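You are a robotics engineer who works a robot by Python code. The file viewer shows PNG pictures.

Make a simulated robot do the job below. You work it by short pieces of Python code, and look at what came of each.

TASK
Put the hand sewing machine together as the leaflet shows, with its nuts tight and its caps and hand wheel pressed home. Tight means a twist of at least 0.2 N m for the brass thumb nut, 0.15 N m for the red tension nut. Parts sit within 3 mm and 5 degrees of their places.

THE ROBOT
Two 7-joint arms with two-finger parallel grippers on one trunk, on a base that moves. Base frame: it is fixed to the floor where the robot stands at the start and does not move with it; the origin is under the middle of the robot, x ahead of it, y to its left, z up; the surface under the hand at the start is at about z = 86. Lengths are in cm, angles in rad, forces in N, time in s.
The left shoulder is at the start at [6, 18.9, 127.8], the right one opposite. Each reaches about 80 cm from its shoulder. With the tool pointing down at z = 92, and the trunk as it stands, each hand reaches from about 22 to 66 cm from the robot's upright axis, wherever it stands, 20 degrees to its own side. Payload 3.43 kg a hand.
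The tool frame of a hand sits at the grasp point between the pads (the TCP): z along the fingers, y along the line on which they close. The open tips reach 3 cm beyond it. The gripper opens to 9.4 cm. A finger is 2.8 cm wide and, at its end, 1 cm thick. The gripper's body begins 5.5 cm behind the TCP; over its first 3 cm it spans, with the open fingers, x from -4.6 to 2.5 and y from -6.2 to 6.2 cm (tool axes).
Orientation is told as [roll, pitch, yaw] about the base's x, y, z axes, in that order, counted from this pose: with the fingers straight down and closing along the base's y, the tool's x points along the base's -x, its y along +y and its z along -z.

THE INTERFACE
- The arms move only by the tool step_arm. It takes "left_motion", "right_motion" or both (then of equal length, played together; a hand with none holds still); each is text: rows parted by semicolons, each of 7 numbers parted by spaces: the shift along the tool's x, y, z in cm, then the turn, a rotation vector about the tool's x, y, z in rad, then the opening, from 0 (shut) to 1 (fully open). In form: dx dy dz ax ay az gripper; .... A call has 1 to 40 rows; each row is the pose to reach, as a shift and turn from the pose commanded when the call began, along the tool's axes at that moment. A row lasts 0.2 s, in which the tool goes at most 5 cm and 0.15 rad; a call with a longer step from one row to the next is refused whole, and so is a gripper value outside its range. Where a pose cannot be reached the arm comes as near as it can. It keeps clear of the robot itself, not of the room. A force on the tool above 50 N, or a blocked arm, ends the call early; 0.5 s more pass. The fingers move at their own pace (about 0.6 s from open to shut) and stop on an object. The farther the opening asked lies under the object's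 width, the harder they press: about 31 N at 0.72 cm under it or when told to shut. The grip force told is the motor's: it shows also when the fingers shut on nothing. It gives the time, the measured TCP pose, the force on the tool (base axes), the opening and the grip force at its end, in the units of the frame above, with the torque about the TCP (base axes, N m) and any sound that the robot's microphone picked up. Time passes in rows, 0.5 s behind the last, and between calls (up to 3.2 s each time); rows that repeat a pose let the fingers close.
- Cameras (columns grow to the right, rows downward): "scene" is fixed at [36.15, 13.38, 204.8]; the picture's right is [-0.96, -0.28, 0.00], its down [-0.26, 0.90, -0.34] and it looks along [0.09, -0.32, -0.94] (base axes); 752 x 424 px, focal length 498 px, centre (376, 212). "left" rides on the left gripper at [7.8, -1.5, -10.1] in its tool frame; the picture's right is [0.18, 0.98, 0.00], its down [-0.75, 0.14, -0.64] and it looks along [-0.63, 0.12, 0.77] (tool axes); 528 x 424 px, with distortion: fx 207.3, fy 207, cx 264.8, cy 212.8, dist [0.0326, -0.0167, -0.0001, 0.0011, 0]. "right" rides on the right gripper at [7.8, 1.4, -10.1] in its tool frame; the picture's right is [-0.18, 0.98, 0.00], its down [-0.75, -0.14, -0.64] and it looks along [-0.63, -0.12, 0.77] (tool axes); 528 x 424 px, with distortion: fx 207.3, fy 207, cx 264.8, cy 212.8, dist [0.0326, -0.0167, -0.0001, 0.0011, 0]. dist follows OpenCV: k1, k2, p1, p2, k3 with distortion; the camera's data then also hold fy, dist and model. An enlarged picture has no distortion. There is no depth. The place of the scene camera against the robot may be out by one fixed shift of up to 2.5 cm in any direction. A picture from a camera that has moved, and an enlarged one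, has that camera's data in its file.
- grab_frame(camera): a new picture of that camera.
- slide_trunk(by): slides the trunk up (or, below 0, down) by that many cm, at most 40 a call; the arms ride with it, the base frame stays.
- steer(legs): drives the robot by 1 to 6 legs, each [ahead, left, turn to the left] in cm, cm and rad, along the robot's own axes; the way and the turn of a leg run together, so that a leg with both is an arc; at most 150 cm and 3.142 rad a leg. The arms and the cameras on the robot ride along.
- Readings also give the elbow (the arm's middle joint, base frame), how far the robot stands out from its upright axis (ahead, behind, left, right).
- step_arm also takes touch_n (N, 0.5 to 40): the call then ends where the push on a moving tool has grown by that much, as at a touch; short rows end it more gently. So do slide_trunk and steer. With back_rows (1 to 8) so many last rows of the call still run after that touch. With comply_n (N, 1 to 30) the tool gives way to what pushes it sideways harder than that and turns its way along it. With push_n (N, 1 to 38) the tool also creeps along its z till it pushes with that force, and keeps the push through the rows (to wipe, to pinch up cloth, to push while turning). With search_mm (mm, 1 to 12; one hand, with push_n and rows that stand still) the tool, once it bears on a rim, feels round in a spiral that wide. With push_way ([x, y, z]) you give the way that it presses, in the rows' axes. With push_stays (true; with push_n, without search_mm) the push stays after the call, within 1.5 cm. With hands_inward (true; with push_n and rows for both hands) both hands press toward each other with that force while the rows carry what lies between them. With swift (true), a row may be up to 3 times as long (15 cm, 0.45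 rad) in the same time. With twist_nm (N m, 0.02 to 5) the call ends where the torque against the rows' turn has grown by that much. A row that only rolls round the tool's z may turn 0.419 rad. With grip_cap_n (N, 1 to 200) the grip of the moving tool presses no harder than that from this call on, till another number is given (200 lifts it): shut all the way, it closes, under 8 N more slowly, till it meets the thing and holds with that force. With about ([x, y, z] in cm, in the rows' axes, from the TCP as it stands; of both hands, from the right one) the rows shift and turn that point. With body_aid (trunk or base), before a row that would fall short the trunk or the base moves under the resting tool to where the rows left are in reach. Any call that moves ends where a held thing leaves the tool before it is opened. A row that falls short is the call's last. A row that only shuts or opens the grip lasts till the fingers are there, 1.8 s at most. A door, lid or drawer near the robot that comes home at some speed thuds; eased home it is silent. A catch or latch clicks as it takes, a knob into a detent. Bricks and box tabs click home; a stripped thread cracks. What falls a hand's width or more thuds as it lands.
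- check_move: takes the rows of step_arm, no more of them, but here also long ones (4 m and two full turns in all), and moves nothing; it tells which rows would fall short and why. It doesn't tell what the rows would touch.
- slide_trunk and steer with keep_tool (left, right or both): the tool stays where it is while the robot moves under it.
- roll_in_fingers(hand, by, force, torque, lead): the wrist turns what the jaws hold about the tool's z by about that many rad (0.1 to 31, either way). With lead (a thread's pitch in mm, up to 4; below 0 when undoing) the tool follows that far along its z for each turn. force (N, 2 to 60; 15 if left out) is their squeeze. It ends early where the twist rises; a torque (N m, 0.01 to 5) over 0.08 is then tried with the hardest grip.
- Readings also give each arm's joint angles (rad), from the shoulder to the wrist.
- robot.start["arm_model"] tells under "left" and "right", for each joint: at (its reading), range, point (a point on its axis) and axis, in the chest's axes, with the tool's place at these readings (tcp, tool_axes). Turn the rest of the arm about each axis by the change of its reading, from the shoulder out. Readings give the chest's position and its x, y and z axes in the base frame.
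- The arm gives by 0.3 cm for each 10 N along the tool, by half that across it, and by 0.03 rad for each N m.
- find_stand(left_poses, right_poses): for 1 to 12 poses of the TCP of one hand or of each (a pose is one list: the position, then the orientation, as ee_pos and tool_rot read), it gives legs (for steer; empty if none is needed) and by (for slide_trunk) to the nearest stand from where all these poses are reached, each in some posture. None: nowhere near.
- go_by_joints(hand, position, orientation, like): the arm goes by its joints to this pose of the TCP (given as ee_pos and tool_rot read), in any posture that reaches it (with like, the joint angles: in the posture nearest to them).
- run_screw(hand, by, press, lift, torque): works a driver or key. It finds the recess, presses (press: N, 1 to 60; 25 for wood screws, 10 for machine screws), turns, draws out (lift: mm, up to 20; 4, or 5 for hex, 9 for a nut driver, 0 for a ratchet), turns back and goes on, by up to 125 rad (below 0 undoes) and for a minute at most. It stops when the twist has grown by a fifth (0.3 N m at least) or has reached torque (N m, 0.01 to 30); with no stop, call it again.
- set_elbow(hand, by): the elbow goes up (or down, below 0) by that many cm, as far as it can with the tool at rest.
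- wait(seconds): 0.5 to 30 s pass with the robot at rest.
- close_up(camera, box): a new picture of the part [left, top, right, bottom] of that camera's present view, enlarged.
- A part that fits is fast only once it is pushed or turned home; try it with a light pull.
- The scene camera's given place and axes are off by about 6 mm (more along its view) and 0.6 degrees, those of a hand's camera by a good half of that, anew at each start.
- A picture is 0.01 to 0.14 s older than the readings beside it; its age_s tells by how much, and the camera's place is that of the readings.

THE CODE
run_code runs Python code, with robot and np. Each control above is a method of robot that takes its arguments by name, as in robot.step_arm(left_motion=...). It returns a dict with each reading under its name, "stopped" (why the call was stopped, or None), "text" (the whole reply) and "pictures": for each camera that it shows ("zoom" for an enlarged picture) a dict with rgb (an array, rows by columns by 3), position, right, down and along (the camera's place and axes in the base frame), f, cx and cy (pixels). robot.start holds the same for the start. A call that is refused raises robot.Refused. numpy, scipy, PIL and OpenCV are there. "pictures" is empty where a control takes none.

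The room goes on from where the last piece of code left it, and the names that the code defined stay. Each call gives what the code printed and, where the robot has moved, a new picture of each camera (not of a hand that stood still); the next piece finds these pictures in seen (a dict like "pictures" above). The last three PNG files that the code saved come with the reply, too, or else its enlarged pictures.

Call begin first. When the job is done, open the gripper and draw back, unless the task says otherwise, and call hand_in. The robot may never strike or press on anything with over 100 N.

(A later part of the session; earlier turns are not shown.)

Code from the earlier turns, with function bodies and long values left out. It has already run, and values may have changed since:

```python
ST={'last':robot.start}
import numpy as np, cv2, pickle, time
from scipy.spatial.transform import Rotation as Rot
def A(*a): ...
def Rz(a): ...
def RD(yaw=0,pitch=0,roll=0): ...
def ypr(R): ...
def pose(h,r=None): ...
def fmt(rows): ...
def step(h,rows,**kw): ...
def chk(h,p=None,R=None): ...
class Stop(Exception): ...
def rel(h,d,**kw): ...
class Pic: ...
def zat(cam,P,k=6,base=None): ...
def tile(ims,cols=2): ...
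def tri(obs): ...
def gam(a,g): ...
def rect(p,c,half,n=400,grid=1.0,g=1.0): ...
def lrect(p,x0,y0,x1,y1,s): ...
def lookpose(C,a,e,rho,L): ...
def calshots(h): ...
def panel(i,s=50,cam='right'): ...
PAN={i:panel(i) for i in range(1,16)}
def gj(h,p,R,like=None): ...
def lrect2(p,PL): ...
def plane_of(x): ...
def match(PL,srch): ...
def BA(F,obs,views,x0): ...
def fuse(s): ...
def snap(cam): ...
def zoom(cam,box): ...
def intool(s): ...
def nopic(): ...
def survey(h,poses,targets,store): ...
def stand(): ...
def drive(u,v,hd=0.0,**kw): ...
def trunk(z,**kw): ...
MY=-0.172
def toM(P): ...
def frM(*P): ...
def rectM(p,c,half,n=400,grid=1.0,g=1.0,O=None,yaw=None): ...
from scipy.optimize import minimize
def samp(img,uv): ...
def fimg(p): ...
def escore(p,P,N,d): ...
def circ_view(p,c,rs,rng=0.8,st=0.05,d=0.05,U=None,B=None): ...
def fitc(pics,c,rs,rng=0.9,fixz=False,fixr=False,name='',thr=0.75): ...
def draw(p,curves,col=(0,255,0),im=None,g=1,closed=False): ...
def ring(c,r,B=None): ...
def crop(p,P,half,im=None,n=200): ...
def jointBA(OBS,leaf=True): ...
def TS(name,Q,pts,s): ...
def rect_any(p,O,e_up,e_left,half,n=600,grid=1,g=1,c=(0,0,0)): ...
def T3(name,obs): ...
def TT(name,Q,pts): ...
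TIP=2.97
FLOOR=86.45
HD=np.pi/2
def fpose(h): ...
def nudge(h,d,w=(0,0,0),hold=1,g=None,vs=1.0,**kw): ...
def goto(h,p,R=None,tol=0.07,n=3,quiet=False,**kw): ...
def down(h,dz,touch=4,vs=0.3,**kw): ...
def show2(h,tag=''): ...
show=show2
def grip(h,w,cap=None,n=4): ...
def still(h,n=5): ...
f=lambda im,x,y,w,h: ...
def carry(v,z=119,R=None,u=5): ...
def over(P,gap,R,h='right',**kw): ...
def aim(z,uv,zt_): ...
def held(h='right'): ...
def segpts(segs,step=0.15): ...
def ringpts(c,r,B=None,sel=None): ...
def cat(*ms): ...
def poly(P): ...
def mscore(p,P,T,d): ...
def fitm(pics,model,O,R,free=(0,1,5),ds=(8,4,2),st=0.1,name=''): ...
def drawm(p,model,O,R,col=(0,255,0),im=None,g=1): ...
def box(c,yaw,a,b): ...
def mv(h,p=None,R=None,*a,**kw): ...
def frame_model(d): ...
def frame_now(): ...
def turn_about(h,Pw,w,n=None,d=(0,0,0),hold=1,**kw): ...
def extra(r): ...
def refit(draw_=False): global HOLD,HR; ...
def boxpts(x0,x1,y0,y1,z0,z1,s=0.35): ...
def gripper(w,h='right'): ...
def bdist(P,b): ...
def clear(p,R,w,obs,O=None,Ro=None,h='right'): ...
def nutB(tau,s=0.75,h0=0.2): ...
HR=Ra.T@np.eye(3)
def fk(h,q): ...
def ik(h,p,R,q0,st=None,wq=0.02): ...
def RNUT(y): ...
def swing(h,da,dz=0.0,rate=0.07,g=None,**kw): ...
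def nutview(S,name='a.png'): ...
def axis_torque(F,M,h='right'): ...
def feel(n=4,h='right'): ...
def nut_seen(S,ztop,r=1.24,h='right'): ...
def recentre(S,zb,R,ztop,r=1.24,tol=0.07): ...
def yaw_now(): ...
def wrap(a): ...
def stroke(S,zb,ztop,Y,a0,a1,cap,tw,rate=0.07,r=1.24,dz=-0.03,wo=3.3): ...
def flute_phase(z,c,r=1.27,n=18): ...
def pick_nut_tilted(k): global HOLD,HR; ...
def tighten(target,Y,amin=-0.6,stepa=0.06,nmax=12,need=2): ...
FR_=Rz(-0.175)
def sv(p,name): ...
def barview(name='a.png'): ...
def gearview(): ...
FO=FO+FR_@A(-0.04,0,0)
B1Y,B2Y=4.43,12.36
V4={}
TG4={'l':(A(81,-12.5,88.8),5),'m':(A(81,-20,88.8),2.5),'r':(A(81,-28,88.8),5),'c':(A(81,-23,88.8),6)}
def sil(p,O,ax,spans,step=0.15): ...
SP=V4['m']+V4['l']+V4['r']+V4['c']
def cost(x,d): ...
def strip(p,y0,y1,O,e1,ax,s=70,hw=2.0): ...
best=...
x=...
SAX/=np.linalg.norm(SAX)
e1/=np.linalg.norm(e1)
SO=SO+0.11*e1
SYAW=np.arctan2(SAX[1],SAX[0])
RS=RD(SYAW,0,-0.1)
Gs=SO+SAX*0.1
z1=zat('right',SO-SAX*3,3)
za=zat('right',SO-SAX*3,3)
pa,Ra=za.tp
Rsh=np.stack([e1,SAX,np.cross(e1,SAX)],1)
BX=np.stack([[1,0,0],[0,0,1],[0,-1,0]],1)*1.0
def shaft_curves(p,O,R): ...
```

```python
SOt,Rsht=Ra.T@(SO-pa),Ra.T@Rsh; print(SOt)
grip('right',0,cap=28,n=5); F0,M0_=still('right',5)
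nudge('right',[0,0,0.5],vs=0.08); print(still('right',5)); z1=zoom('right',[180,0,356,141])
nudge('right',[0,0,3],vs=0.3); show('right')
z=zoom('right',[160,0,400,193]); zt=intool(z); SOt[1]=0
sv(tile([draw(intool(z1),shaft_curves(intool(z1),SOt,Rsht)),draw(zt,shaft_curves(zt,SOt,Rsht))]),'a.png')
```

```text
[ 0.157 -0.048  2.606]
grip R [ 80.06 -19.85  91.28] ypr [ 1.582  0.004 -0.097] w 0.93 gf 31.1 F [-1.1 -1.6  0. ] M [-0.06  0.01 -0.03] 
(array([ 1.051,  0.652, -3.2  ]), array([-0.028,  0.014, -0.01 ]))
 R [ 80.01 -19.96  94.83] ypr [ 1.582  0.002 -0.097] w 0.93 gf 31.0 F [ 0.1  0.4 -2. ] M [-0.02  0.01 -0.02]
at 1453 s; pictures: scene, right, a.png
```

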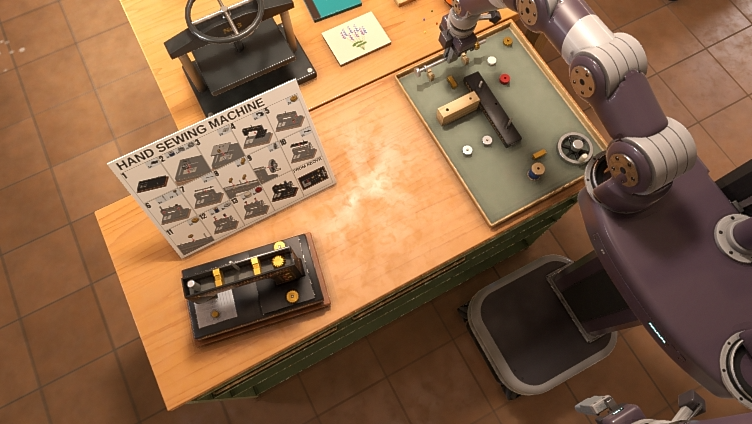

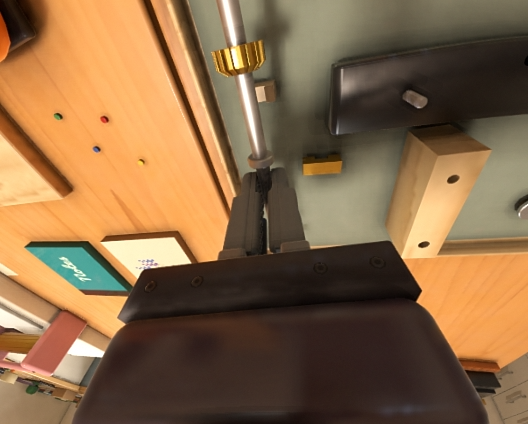

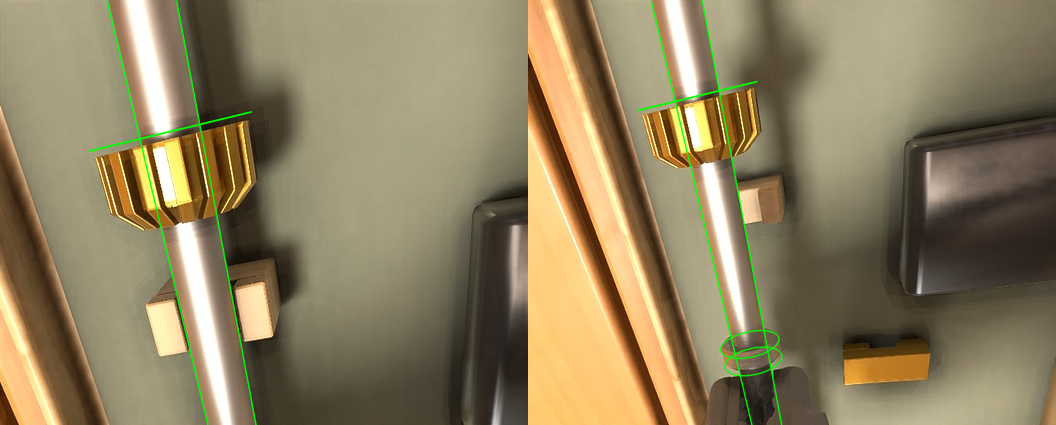

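```python
mv('right',[72,-20,100],vs=1.0,quiet=True); mv('right',[56,-8,116],RD(1.5),vs=1.5,vr=0.05,quiet=True)
drive(5,-27,HD); trunk(137); drive(5,14,HD)
HOLD=A(SOt[0]-0.05,0,SOt[2]); RM=RD(-0.175+np.pi/2)
PS_=FO+FR_@A(0,5.51,12.85)
mv('right',PS_+A(0,0,16),RM,vs=1.5,quiet=True)
over(PS_,7,RM,vs=1.0,quiet=True); over(PS_,2.6,RM,vs=0.5,tol=0.06); print(ST['last']['right_joint angles'])
Rsht=A([[0,-1,0],[-1,0,0],[0,0,-1.]])
def bearing_curves():
    return [FO+box([sx*1.15,y,12.9],0,1.22,1.17)@FR_.T for sx in(1,-1) for y in(B1Y,B2Y)]
def shaftview():
    z=zoom('right',[175,60,365,213]); zt=intool(z); im=draw(z,bearing_curves(),g=0.8); im=draw(zt,shaft_curves(zt,HOLD,Rsht),(255,0,0),im)
    z2=zat('right',FO+FR_@A(0,3.8,13.5),6); sv(tile([im,gam(z2.rgb,0.8)]),'a.png'); return z2
z=shaftview()
```

```text
stand [  4.9 -27.  129. ] 1.567 
trunk 137.1 
stand [  5.   13.8 137. ] 1.57 
goto [ 48.15  48.02 109.13] err [ 0.11  0.06 -0.08] [-0.     0.005  0.003]
[0.71, 0.677, 0.374, 1.782, -0.014, 0.305, -0.52]
at 1474 s; pictures: scene, right, left, a.png
```

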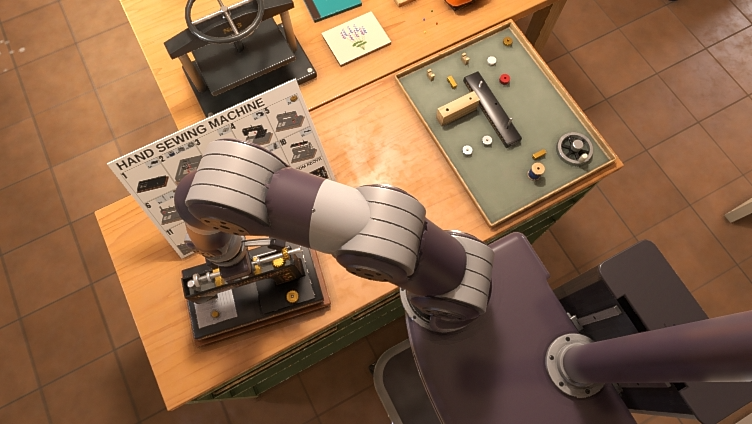

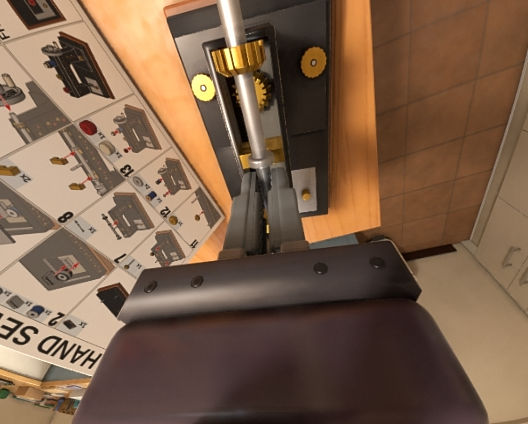

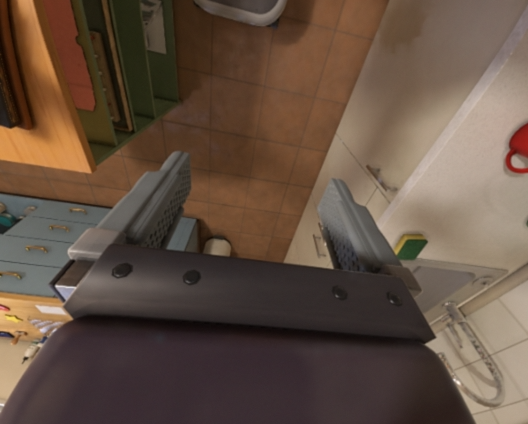

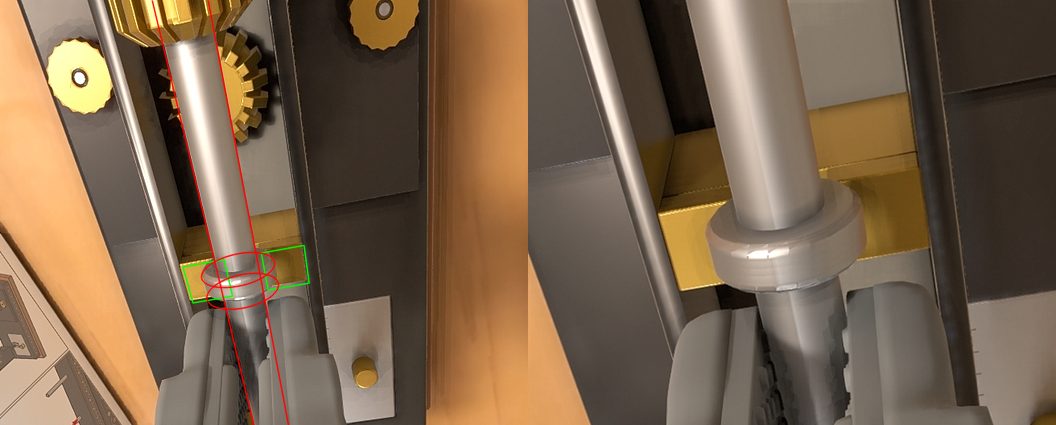

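```python
HOLD[0]=0.16
over(PS_,1.7,RM,vs=0.3,tol=0.05); st=down('right',0.6,touch=3,vs=0.06); held()
z=zat('right',FO+FR_@A(0,3.8,13.5),6); z3=zat('right',FO+FR_@A(0,-2.8,13.2),5); zs=zat('scene',FO+FR_@A(0,14,13),6)
sv(tile([draw(intool(z),shaft_curves(intool(z),HOLD,Rsht)[:2],(255,0,0),draw(z,bearing_curves(),g=0.8)),gam(z3.rgb,0.6),gam(zs.rgb[:,110:638],0.7)],3),'a.png')
```

```text
goto [ 48.45  48.11 108.11] err [-0.18  0.03  0.05] [-0.001 -0.003  0.005]
 R [ 48.4   48.14 107.62] ypr [1.394 0.    0.004] w 0.93 gf 31.0 F [ 0.4 -0.3 -2.4] M [-0.    0.03  0.03] 
held point [ 48.37  48.01 105.02]
at 1480 s; pictures: scene, right, a.png
```

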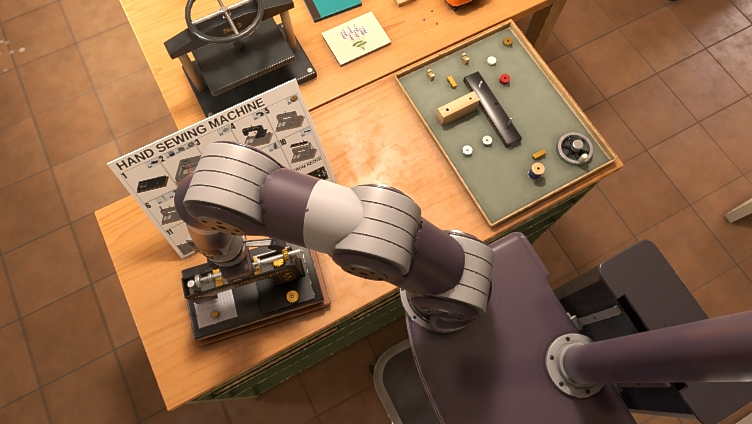

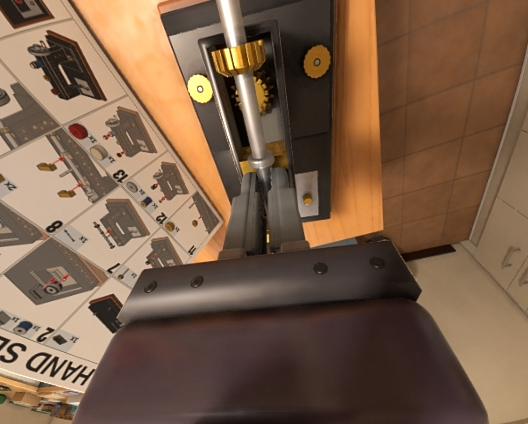

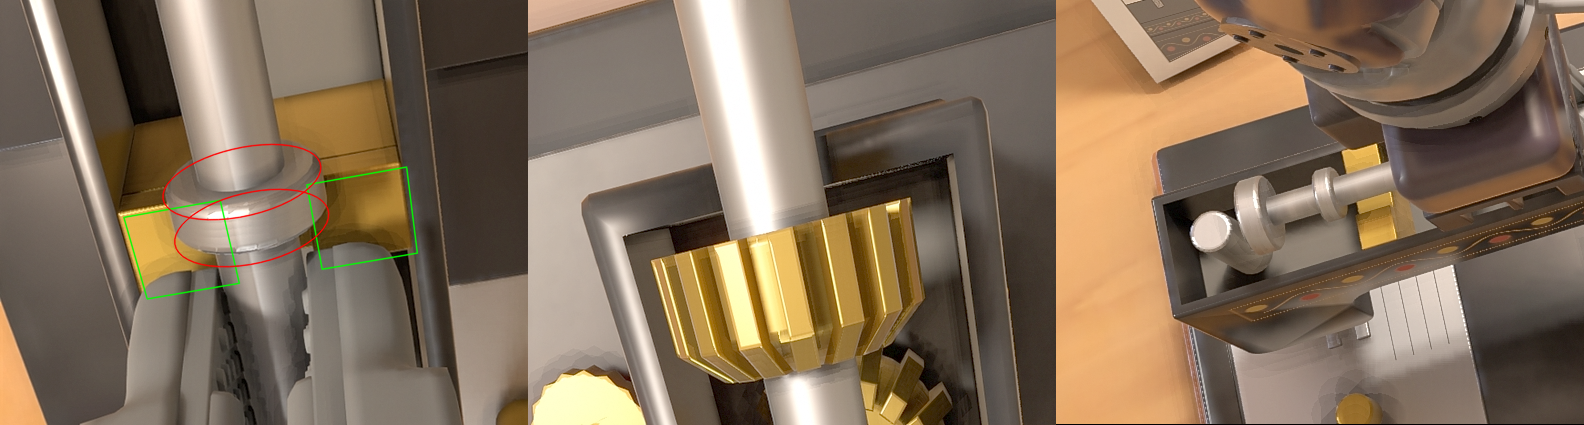

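```python
nudge('right',Rz(-0.175)@A(-0.1,0,0)); P=held(); print(FR_.T@(P-FO))
st=down('right',1.0,touch=4,vs=0.05); P=held(); print(FR_.T@(P-FO))
z=zat('right',FO+FR_@A(0,3.8,13.2),6); z3=zat('right',FO+FR_@A(0,-2.8,13.2),5); zs=zat('scene',FO+FR_@A(0,14,13),6)
sv(tile([gam(z.rgb,0.7),gam(z3.rgb,0.6),gam(zs.rgb[:,110:638],0.7)],3),'a.png')
```

```text
held point [ 48.26  47.98 104.97]
[ 0.017  5.515 13.971]
   > stopped in row 19 (right hand): touch
 R [ 48.4   48.11 106.76] ypr [ 1.394 -0.001  0.004] w 0.93 gf 30.9 F [ 0.3  0.9 -1.7] M [ 0.03  0.01 -0.01] STOPPED
held point [ 48.33  48.08 104.15]
[ 0.068  5.624 13.149]
at 1484 s; pictures: scene, right, a.png
```

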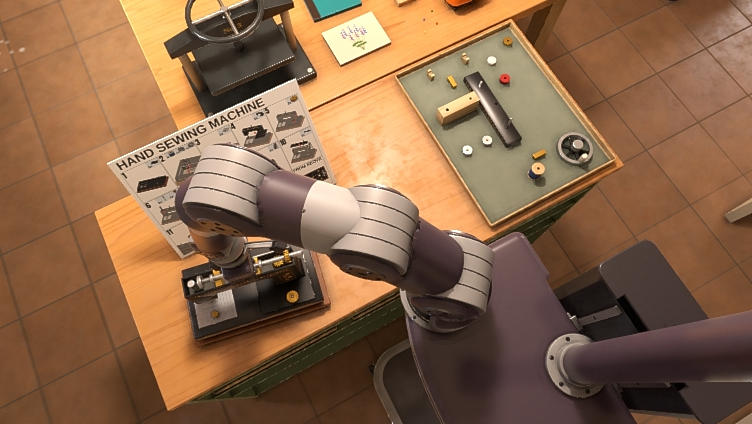

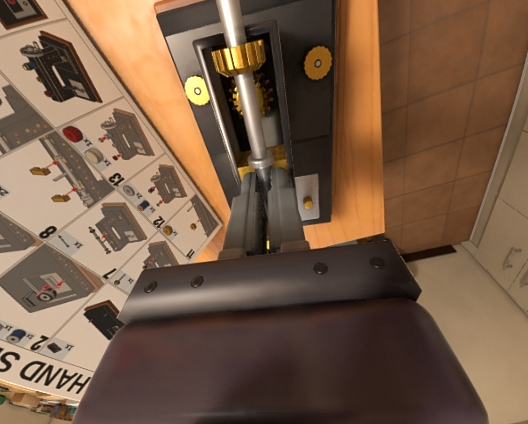

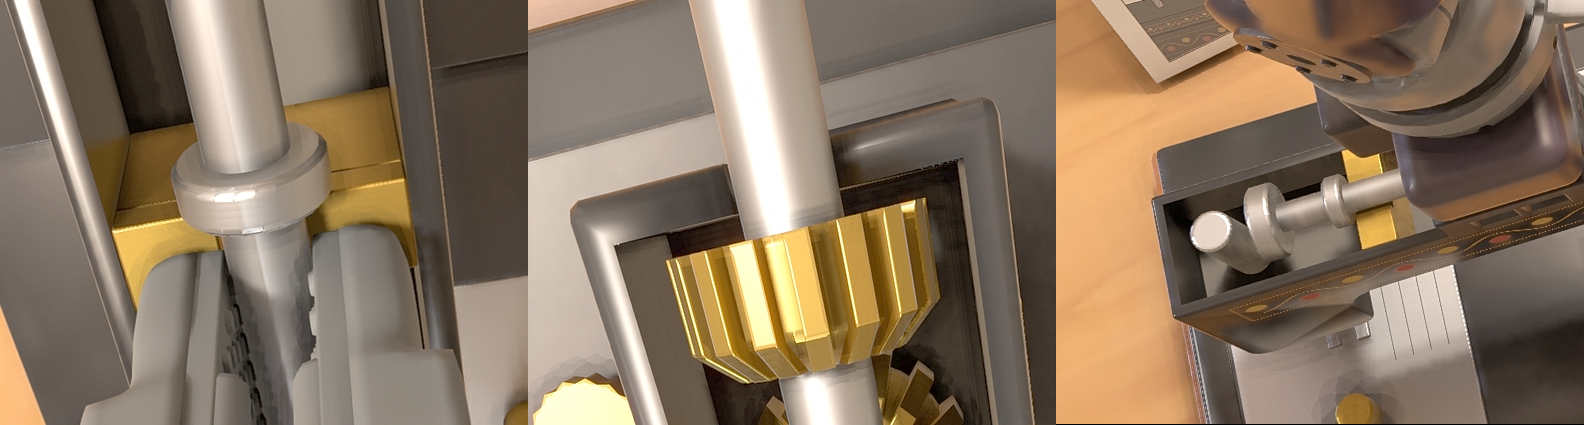

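```python
nudge('right',[0,0,0.06]); grip('right',1.6,n=3); nudge('right',[0,0,7],vs=1.0); grip('right',9.4,n=2)
V5={}; TG5={'end':(FO+FR_@A(0,-3.2,12.9),5),'b1':(FO+FR_@A(0,4.4,12.9),6),'b2':(FO+FR_@A(0,13.5,12.9),5)}
survey('right',[([48,47,114],RD(1.4)),([49.5,58,114],RD(1.4)),([46,42,113],RD(MY)),([47,54,113],RD(MY))],TG5,V5); print({k:len(v) for k,v in V5.items()})
FX,FYv=FR_[:,0],FR_[:,1]; ax0=FO+A(0,0,12.87)
def fstrip(z,y0,y1,s=70): return strip(z,y0,y1,ax0,FX,FYv,s,2.3)
sv(tile([fstrip(V5['end'][0],-6,1),fstrip(V5['end'][1],-6,1),fstrip(V5['b1'][0],1,8),fstrip(V5['b1'][-2],1,8),fstrip(V5['b2'][1],11,18),fstrip(V5['b2'][-1],11,18)],2),'a.png')
```

```text
grip R [ 48.16  48.06 106.88] ypr [1.394 0.    0.004] w 1.6 gf 0.1 F [ 0.3  0.  -0.5] M [ 0.04 -0.01 -0.03] 
grip R [ 48.19  48.   113.81] ypr [1.394 0.002 0.004] w 9.37 gf 0.1 F [-0.5 -0.5 -0.2] M [ 0.03 -0.01  0.03] 
{'end': 3, 'b1': 3, 'b2': 4, 'base': 4}
at 1496 s; pictures: scene, right, a.png
```

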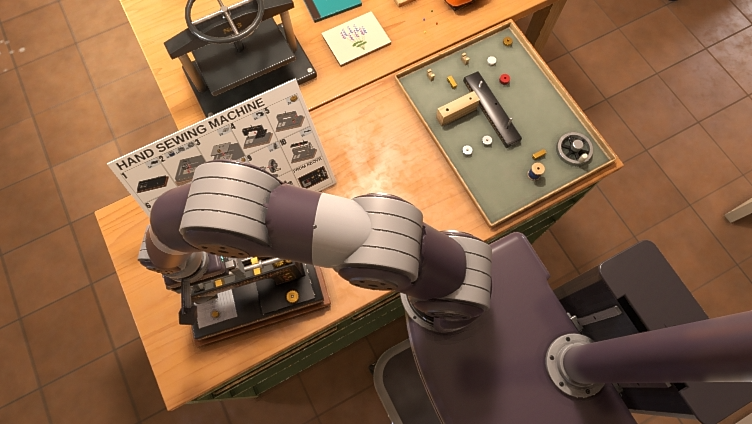

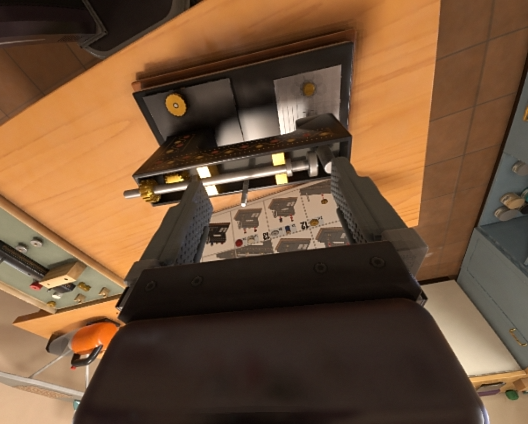

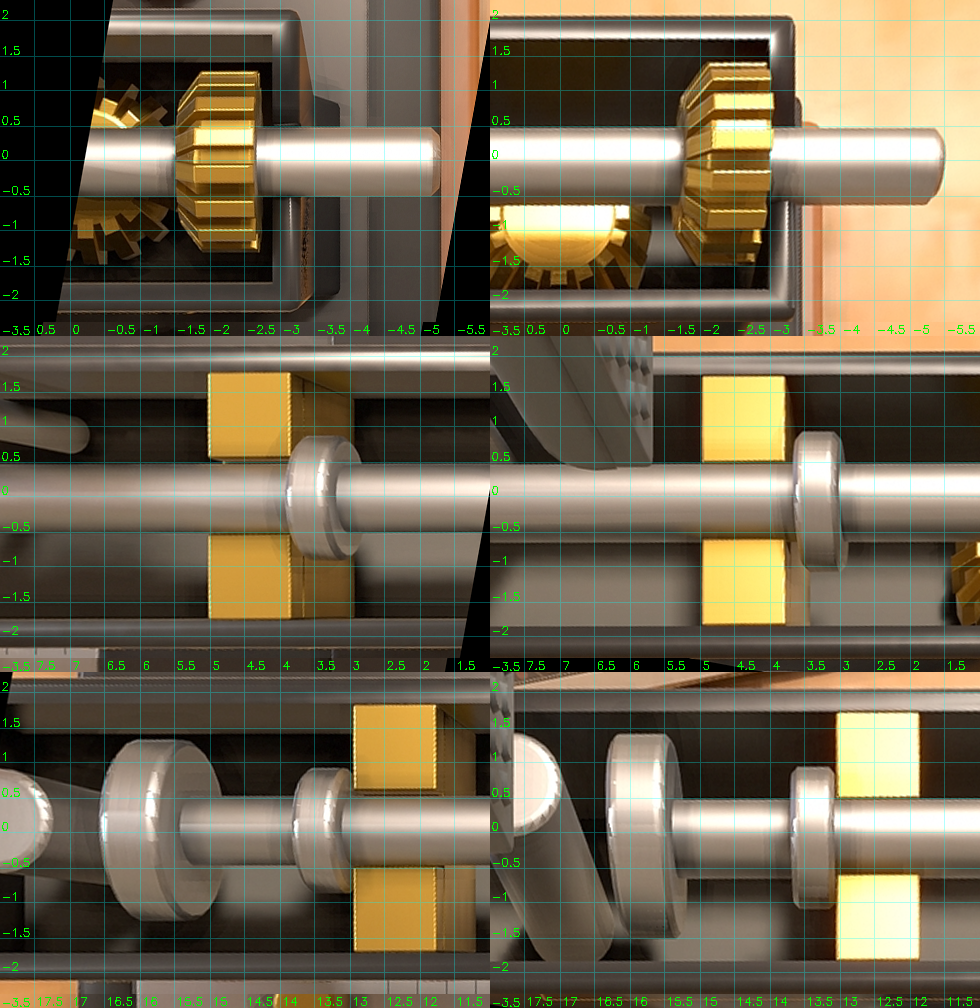

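```python
carry(-28,R=RD(0),z=119); trunk(130); drive(7,-30,HD)
VC={}; C1=A(75.6,-18.7,87.6)
survey('right',[([72,-18.7,98],RD(0,-0.1)),([75.6,-14,98],RD(1.57,0,-0.05)),([75.6,-20,96],RD(1.57,0,-0.05))],{'c':(C1,6)},VC)
sv(tile([gam(z.rgb,0.9) for z in VC['c']],3),'a.png')
```

```text
stand [  4.9 -28.7 137. ] 1.57 
trunk 130.1 
stand [  6.9 -30.1 129.9] 1.57
at 1512 s; pictures: scene, right, left, a.png
```

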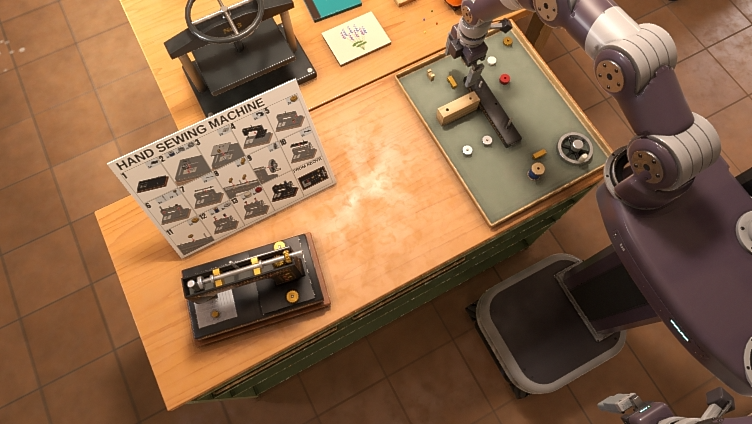

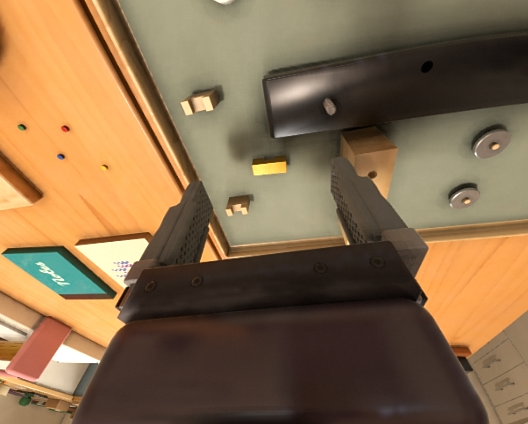

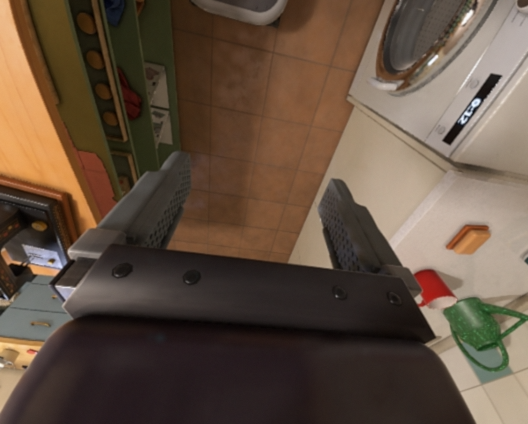

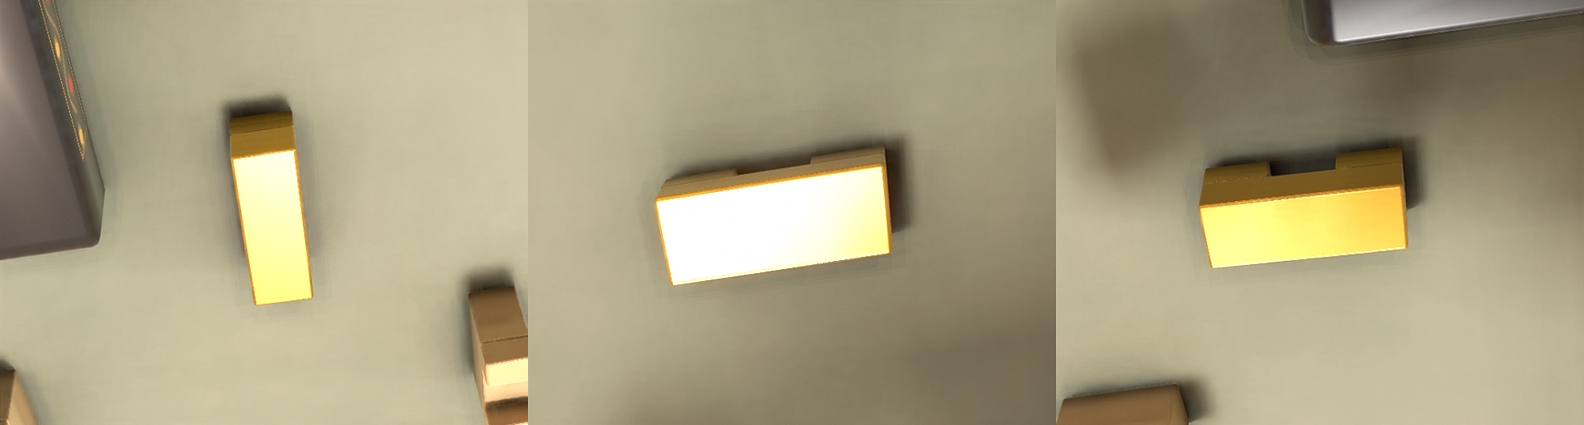

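```python
Q=VC['c']
k1=TT('NR',Q,[(231,155),(356,163),(348,184)]); k2=TT('NL',Q,[(296,148),(363,254),(352,249)]); k3=TT('FL',Q,[(313,298),(144,286),(155,268)]); k4=TT('FR',Q,[(255,305),(128,199),(144,206)])
C1=(k1+k2+k3+k4)/4; e=(k3+k4-k1-k2)/2; CY=np.arctan2(e[1],e[0]); CL=np.linalg.norm(e); CW=np.linalg.norm((k2+k3-k1-k4)/2); CH=C1[2]-FLOOR; print(C1,CY,CL,CW,CH)
MC=segpts(poly(box([0,0,0],0,CL,CW)),0.1)
def pick_cap(C,CY):
    global HOLD,HR
    R_=RD(CY+np.pi/2)
    goto('right',A(C[0],C[1],FLOOR+0.3+TIP+2.2),R_,g=4.6/9.4,vs=1.0)
    z=zat('right',C,6); o,r_=fitm([z],MC,C,Rz(CY),ds=(8,4,2)); CY=np.arctan2(r_[1,0],r_[0,0]); R_=RD(CY+np.pi/2)
    goto('right',A(o[0],o[1],FLOOR+0.3+TIP),R_,vs=0.4,tol=0.06)
    za=zat('right',C,6); o,r_=fitm([za],MC,o,r_,ds=(6,3,2)); pa,Ra=za.tp; ot,rt=Ra.T@(o-pa),Ra.T@r_; print(ot)
    grip('right',0,cap=200); nudge('right',[0,0,3],vs=0.4); show('right')
    p_,R2=fpose('right'); zt=intool(zat('right',p_+R2@ot,6)); ot,rt=fitm([zt],MC,A(ot[0],0,ot[2]),rt,ds=(6,3,2))
    HOLD=ot+A(0,0,CH); HR=rt; sv(tile([drawm(za,MC,o,r_),drawm(zt,MC,ot,rt)]),'a.png')
pick_cap(C1,CY)
```

```text
NR [ 74.18 -19.07  87.79] [0.04 0.05 0.01]
NL [ 74.25 -17.9   87.82] [0.04 0.05 0.01]
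FL [ 77.58 -18.05  87.84] [0.04 0.05 0.03]
FR [ 77.52 -19.21  87.84] [0.05 0.05 0.02]
[ 75.882 -18.558  87.822] -0.044246120871931 3.340523270367328 1.1689085167673392 1.3720403658058018
goto [ 75.85 -18.53  91.88] err [ 0.03 -0.03  0.04] [ 0.002 -0.002  0.003]
 O [ 75.85 -18.69  87.82] turn [0.    0.    0.003] score 0.57
goto [ 76.01 -18.63  89.71] err [-0.16 -0.06  0.01] [ 0.004 -0.008  0.005]
 O [ 75.91 -18.69  87.82] turn [0.    0.    0.001] score 0.58
[0.052 0.079 1.886]
grip R [ 76.07 -18.69  89.77] ypr [1.524 0.005 0.008] w 3.3 gf 30.9 F [ 0.8 -0.3  0.7] M [ 0.03 -0.03  0.07] 
 R [ 75.93 -18.64  92.76] ypr [1.524 0.004 0.008] w 3.3 gf 31.0 F [-0.3 -1.  -0.4] M [ 0.01 -0.01  0.  ] 
 O [ 0.06 -0.01  1.89] turn [ 0.     0.    -0.009] score 0.41
at 1521 s; pictures: scene, right, a.png
```

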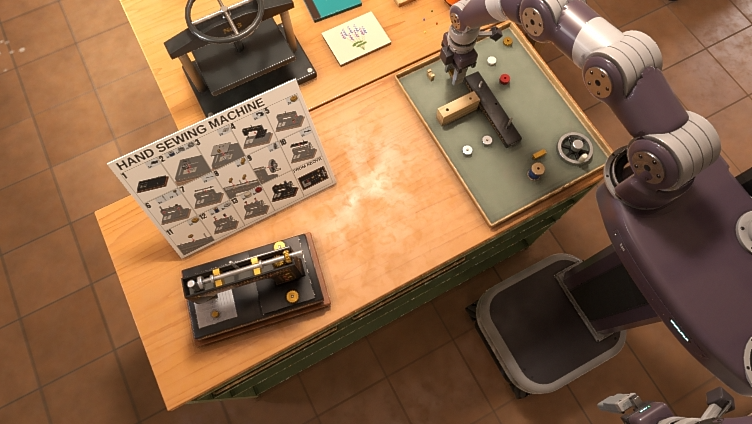

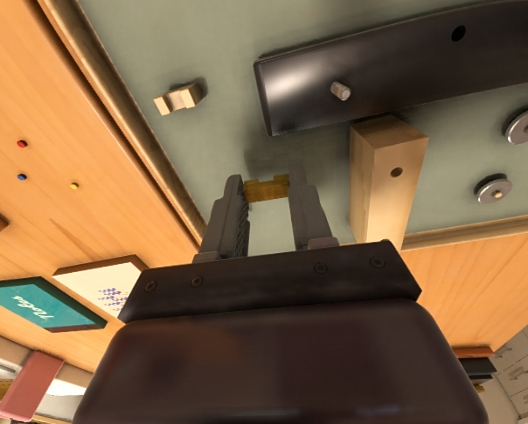

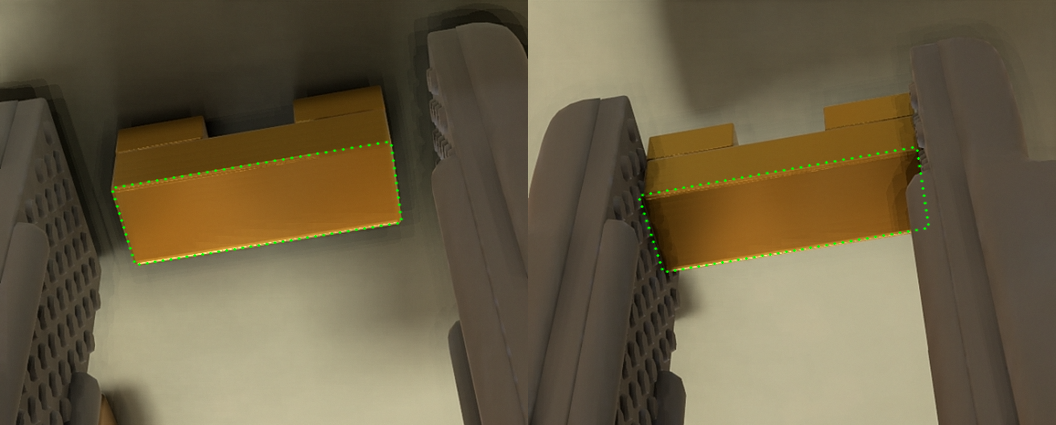

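```python
import inspect
show('right'); print(stand(), HOLD, HR)
```

```text
 R [ 75.93 -18.64  92.76] ypr [1.524 0.004 0.008] w 3.3 gf 31.0 F [-0.3 -1.  -0.4] M [ 0.01 -0.01  0.  ] 
(array([  7.058, -30.065, 130.13 ]), np.float64(1.5699125192462307)) [ 0.057 -0.008  3.258] [[-0.016 -1.     0.005]
 [-1.     0.016  0.008]
 [-0.008 -0.005 -1.   ]]
at 1521 s; pictures: none, as the robot has not moved
```

```python
print(type(PAN), len(PAN), list(PAN.keys()) if isinstance(PAN,dict) else '')
def im(x): return x.rgb if hasattr(x,'rgb') else x
ks=list(PAN.keys()) if isinstance(PAN,dict) else list(range(len(PAN)))
print([im(PAN[k]).shape for k in ks])
sv(tile([im(PAN[k]) for k in ks[6:10]]),'a.png'); sv(tile([im(PAN[k]) for k in ks[10:]]),'b.png')
```

```text
<class 'dict'> 15 [1, 2, 3, 4, 5, 6, 7, 8, 9, 10, 11, 12, 13, 14, 15]
[(469, 446, 3), (469, 446, 3), (469, 446, 3), (469, 446, 3), (469, 446, 3), (469, 446, 3), (469, 446, 3), (469, 446, 3), (469, 446, 3), (469, 446, 3), (469, 446, 3), (469, 446, 3), (469, 446, 3), (469, 446, 3), (469, 446, 3)]
at 1521 s; pictures: a.png, b.png
```

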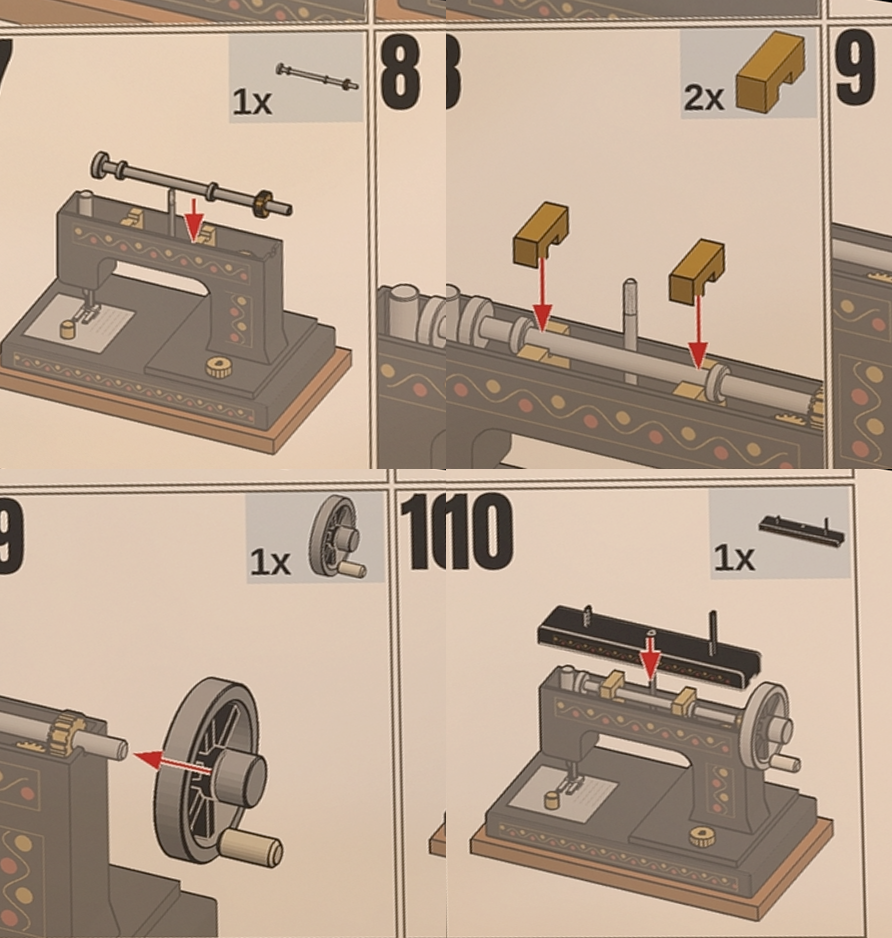

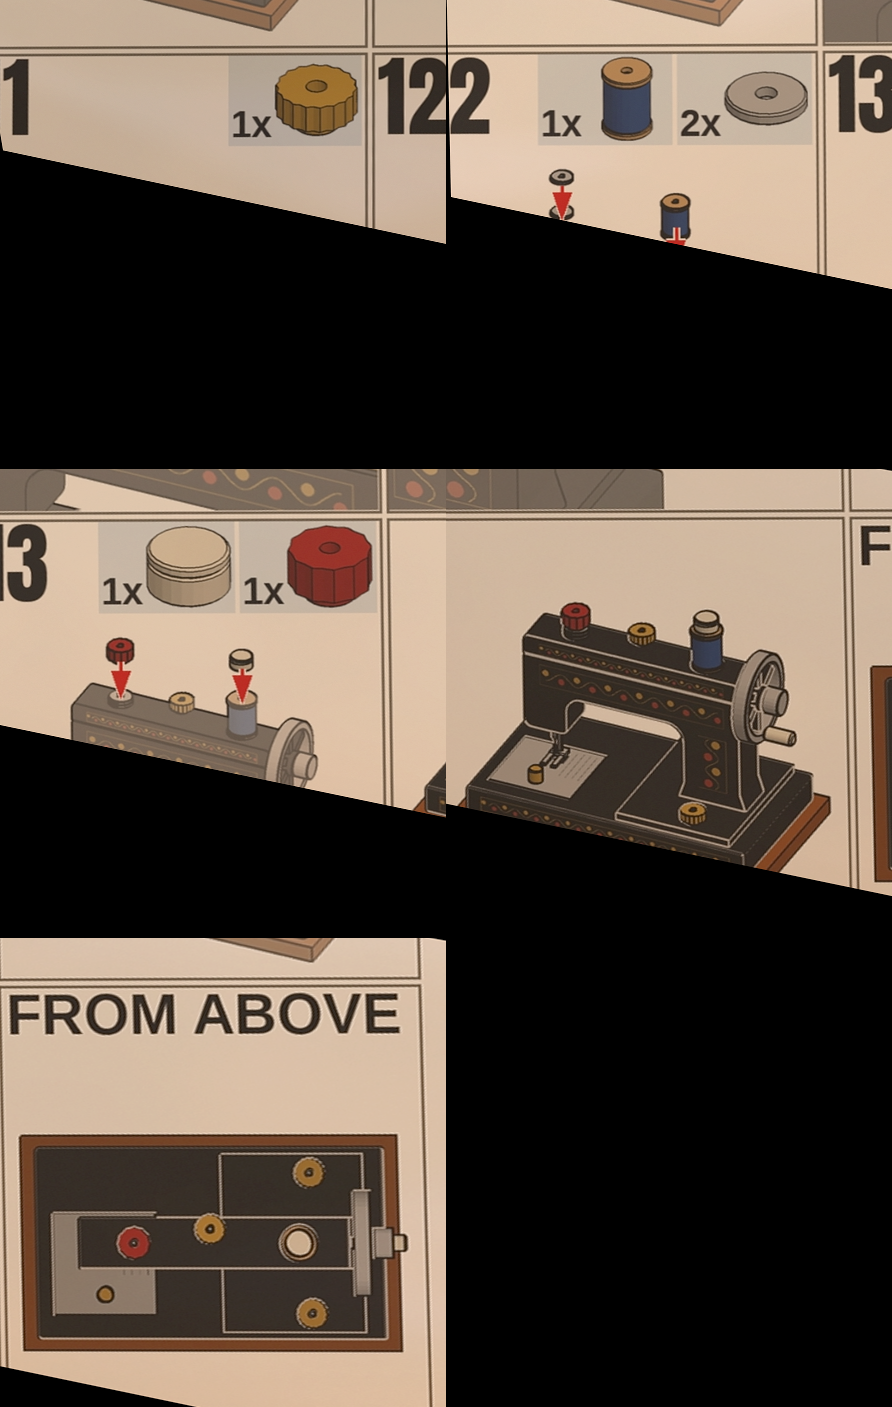

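```python
RC=RD(-0.175+np.pi/2)
carry(20,R=RC); trunk(138); print(stand())
BP=lambda y,z=12.87: FO+FR_@A(0,y,z)
print(BP(B2Y), chk('right',BP(B2Y)+A(0,0,3.26+4),RC), chk('right',BP(B1Y)+A(0,0,3.26),RC))
```

```text
Traceback (most recent call last):
  File "code131", line 2, in <module>
    carry(20,R=RC); trunk(138); print(stand())
    ~~~~~^^^^^^^^^
  File "code67", line 8, in mv
    if not c.startswith('every'): raise Stop(c)
                                  ^^^^^^^^^^^^^
Stop: right hand would fall short: row 6 (row 6: joint 6 at its end (1 is at the shoulder); short by 3.4 cm and 0.0 rad; the last pose is in reach with the trunk moved by 5.0 cm; with body_aid the robot looks for a place from which the rows are in reach)
at 1521 s; pictures: scene
```

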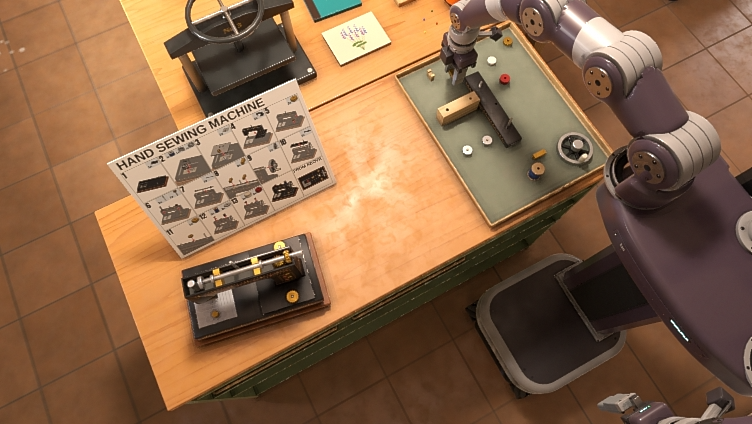

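```python
p,R_=pose('right')
mv('right',A(p[0],p[1],100),R_); mv('right',A(55,-12,108),RC); trunk(138); show('right')
carry(20,R=RC); print(stand()); show('right')
BP=lambda y,z=12.87: FO+FR_@A(0,y,z)
print(BP(B2Y), chk('right',BP(B2Y)+A(0,0,3.26+4),RC), chk('right',BP(B1Y)+A(0,0,3.26),RC))
```

```text
R [ 75.86 -18.61 100.06] ypr [1.523 0.004 0.005] w 3.3 gf 31.2 F [-0.8 -0.3 -0.3] M [-0.01  0.02  0.02] 
 R [ 54.97 -12.1  107.97] ypr [ 1.4   -0.005  0.002] w 3.3 gf 30.9 F [0. 0. 0.] M [0.03 0.04 0.02] 
trunk 137.8 
 R [ 54.96 -12.09 115.66] ypr [ 1.401 -0.002 -0.   ] w 3.3 gf 31.0 F [ 0.2 -1.1 -0.5] M [-0.01  0.02  0.01] 
stand [  5.1  20.  137.8] 1.567 
(array([  5.139,  19.975, 137.85 ]), np.float64(1.5670126822262849))
 R [ 52.34  45.68 119.08] ypr [ 1.391 -0.005  0.002] w 3.3 gf 31.1 F [-0.3  0.3 -0.4] M [ 0.03  0.01 -0.02] 
[ 49.433  54.728 103.87 ] every row is in reach every row is in reach
at 1531 s; pictures: scene, right, left
```

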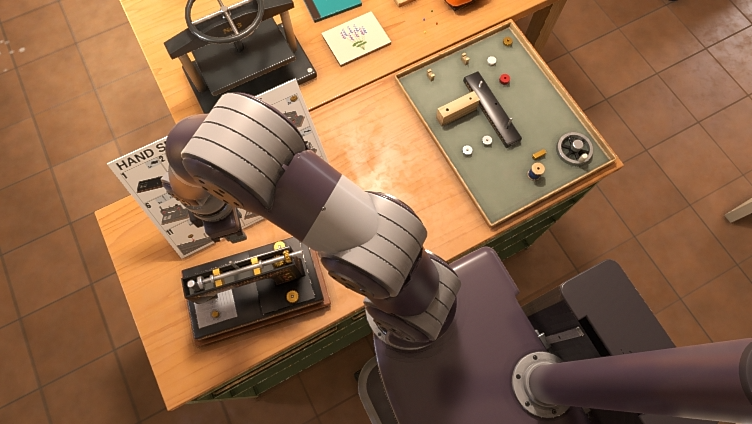

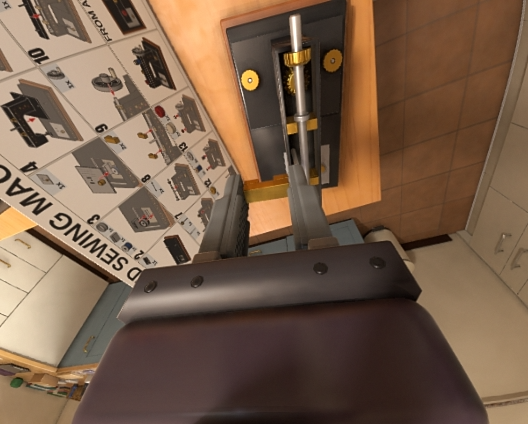

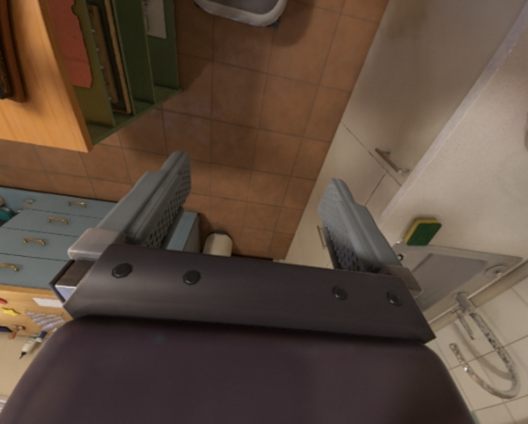

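```python
def capR(): 
    # tool rotation which makes the cap level and along machine x
    want=FR_@np.array([[1,0,0],[0,1,0],[0,0,1.]])
    c=[want@HR.T, want@Rz(np.pi)@HR.T]
    return min(c,key=lambda R_:np.linalg.norm(Rot.from_matrix(R_@RC.T).as_rotvec()))
RK=capR(); print(ypr(RK))
over(BP(B2Y),5,RK)
z=zat('right',BP(B2Y),6); z2=zat('right',BP(B2Y,14),3)
sv(draw(z,bearing_curves()),'a.png'); sv(z,'b.png'); sv(z2,'c.png')
```

```text
[1.38  0.005 0.008]
goto [ 49.43  54.79 112.13] err [ 0.04  0.   -0.01] [-0.005  0.003  0.   ]
at 1534 s; pictures: scene, right, a.png, b.png, c.png
```

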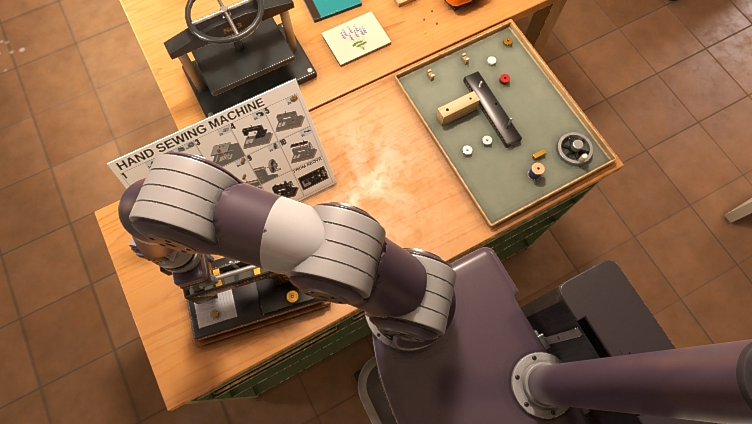

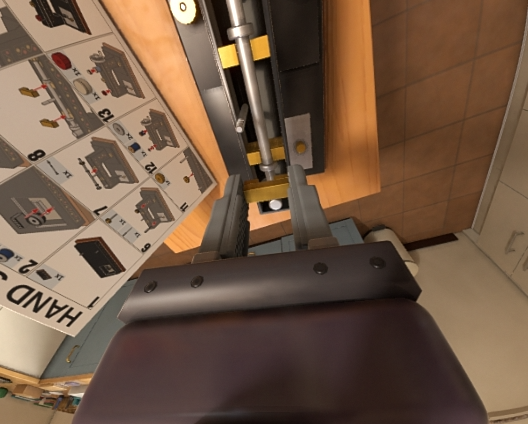

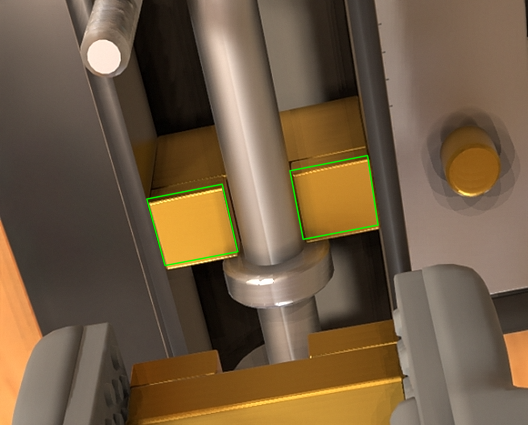

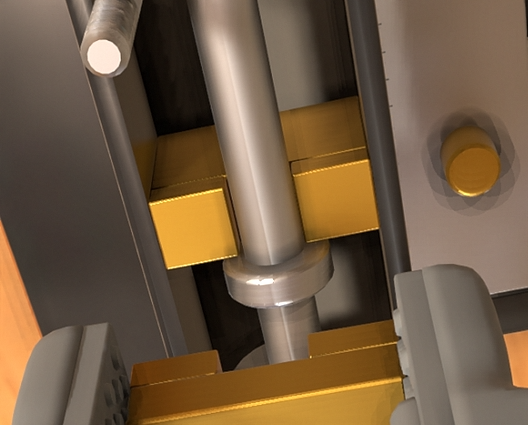

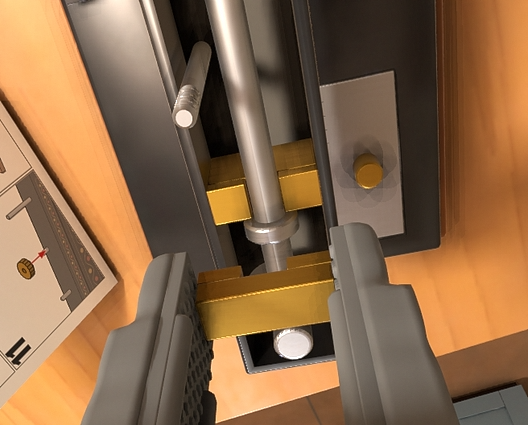

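```python
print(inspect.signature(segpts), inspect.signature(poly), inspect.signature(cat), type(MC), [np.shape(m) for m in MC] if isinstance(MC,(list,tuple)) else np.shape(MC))
zA=z
over(BP(B2Y),2.5,RK)
zB=zat('right',BP(B2Y),6)
sv(draw(zB,bearing_curves()),'a.png')
```

```text
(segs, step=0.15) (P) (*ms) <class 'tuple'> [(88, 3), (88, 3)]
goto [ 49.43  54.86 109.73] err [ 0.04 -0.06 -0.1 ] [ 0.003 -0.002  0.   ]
at 1536 s; pictures: scene, right, a.png
```

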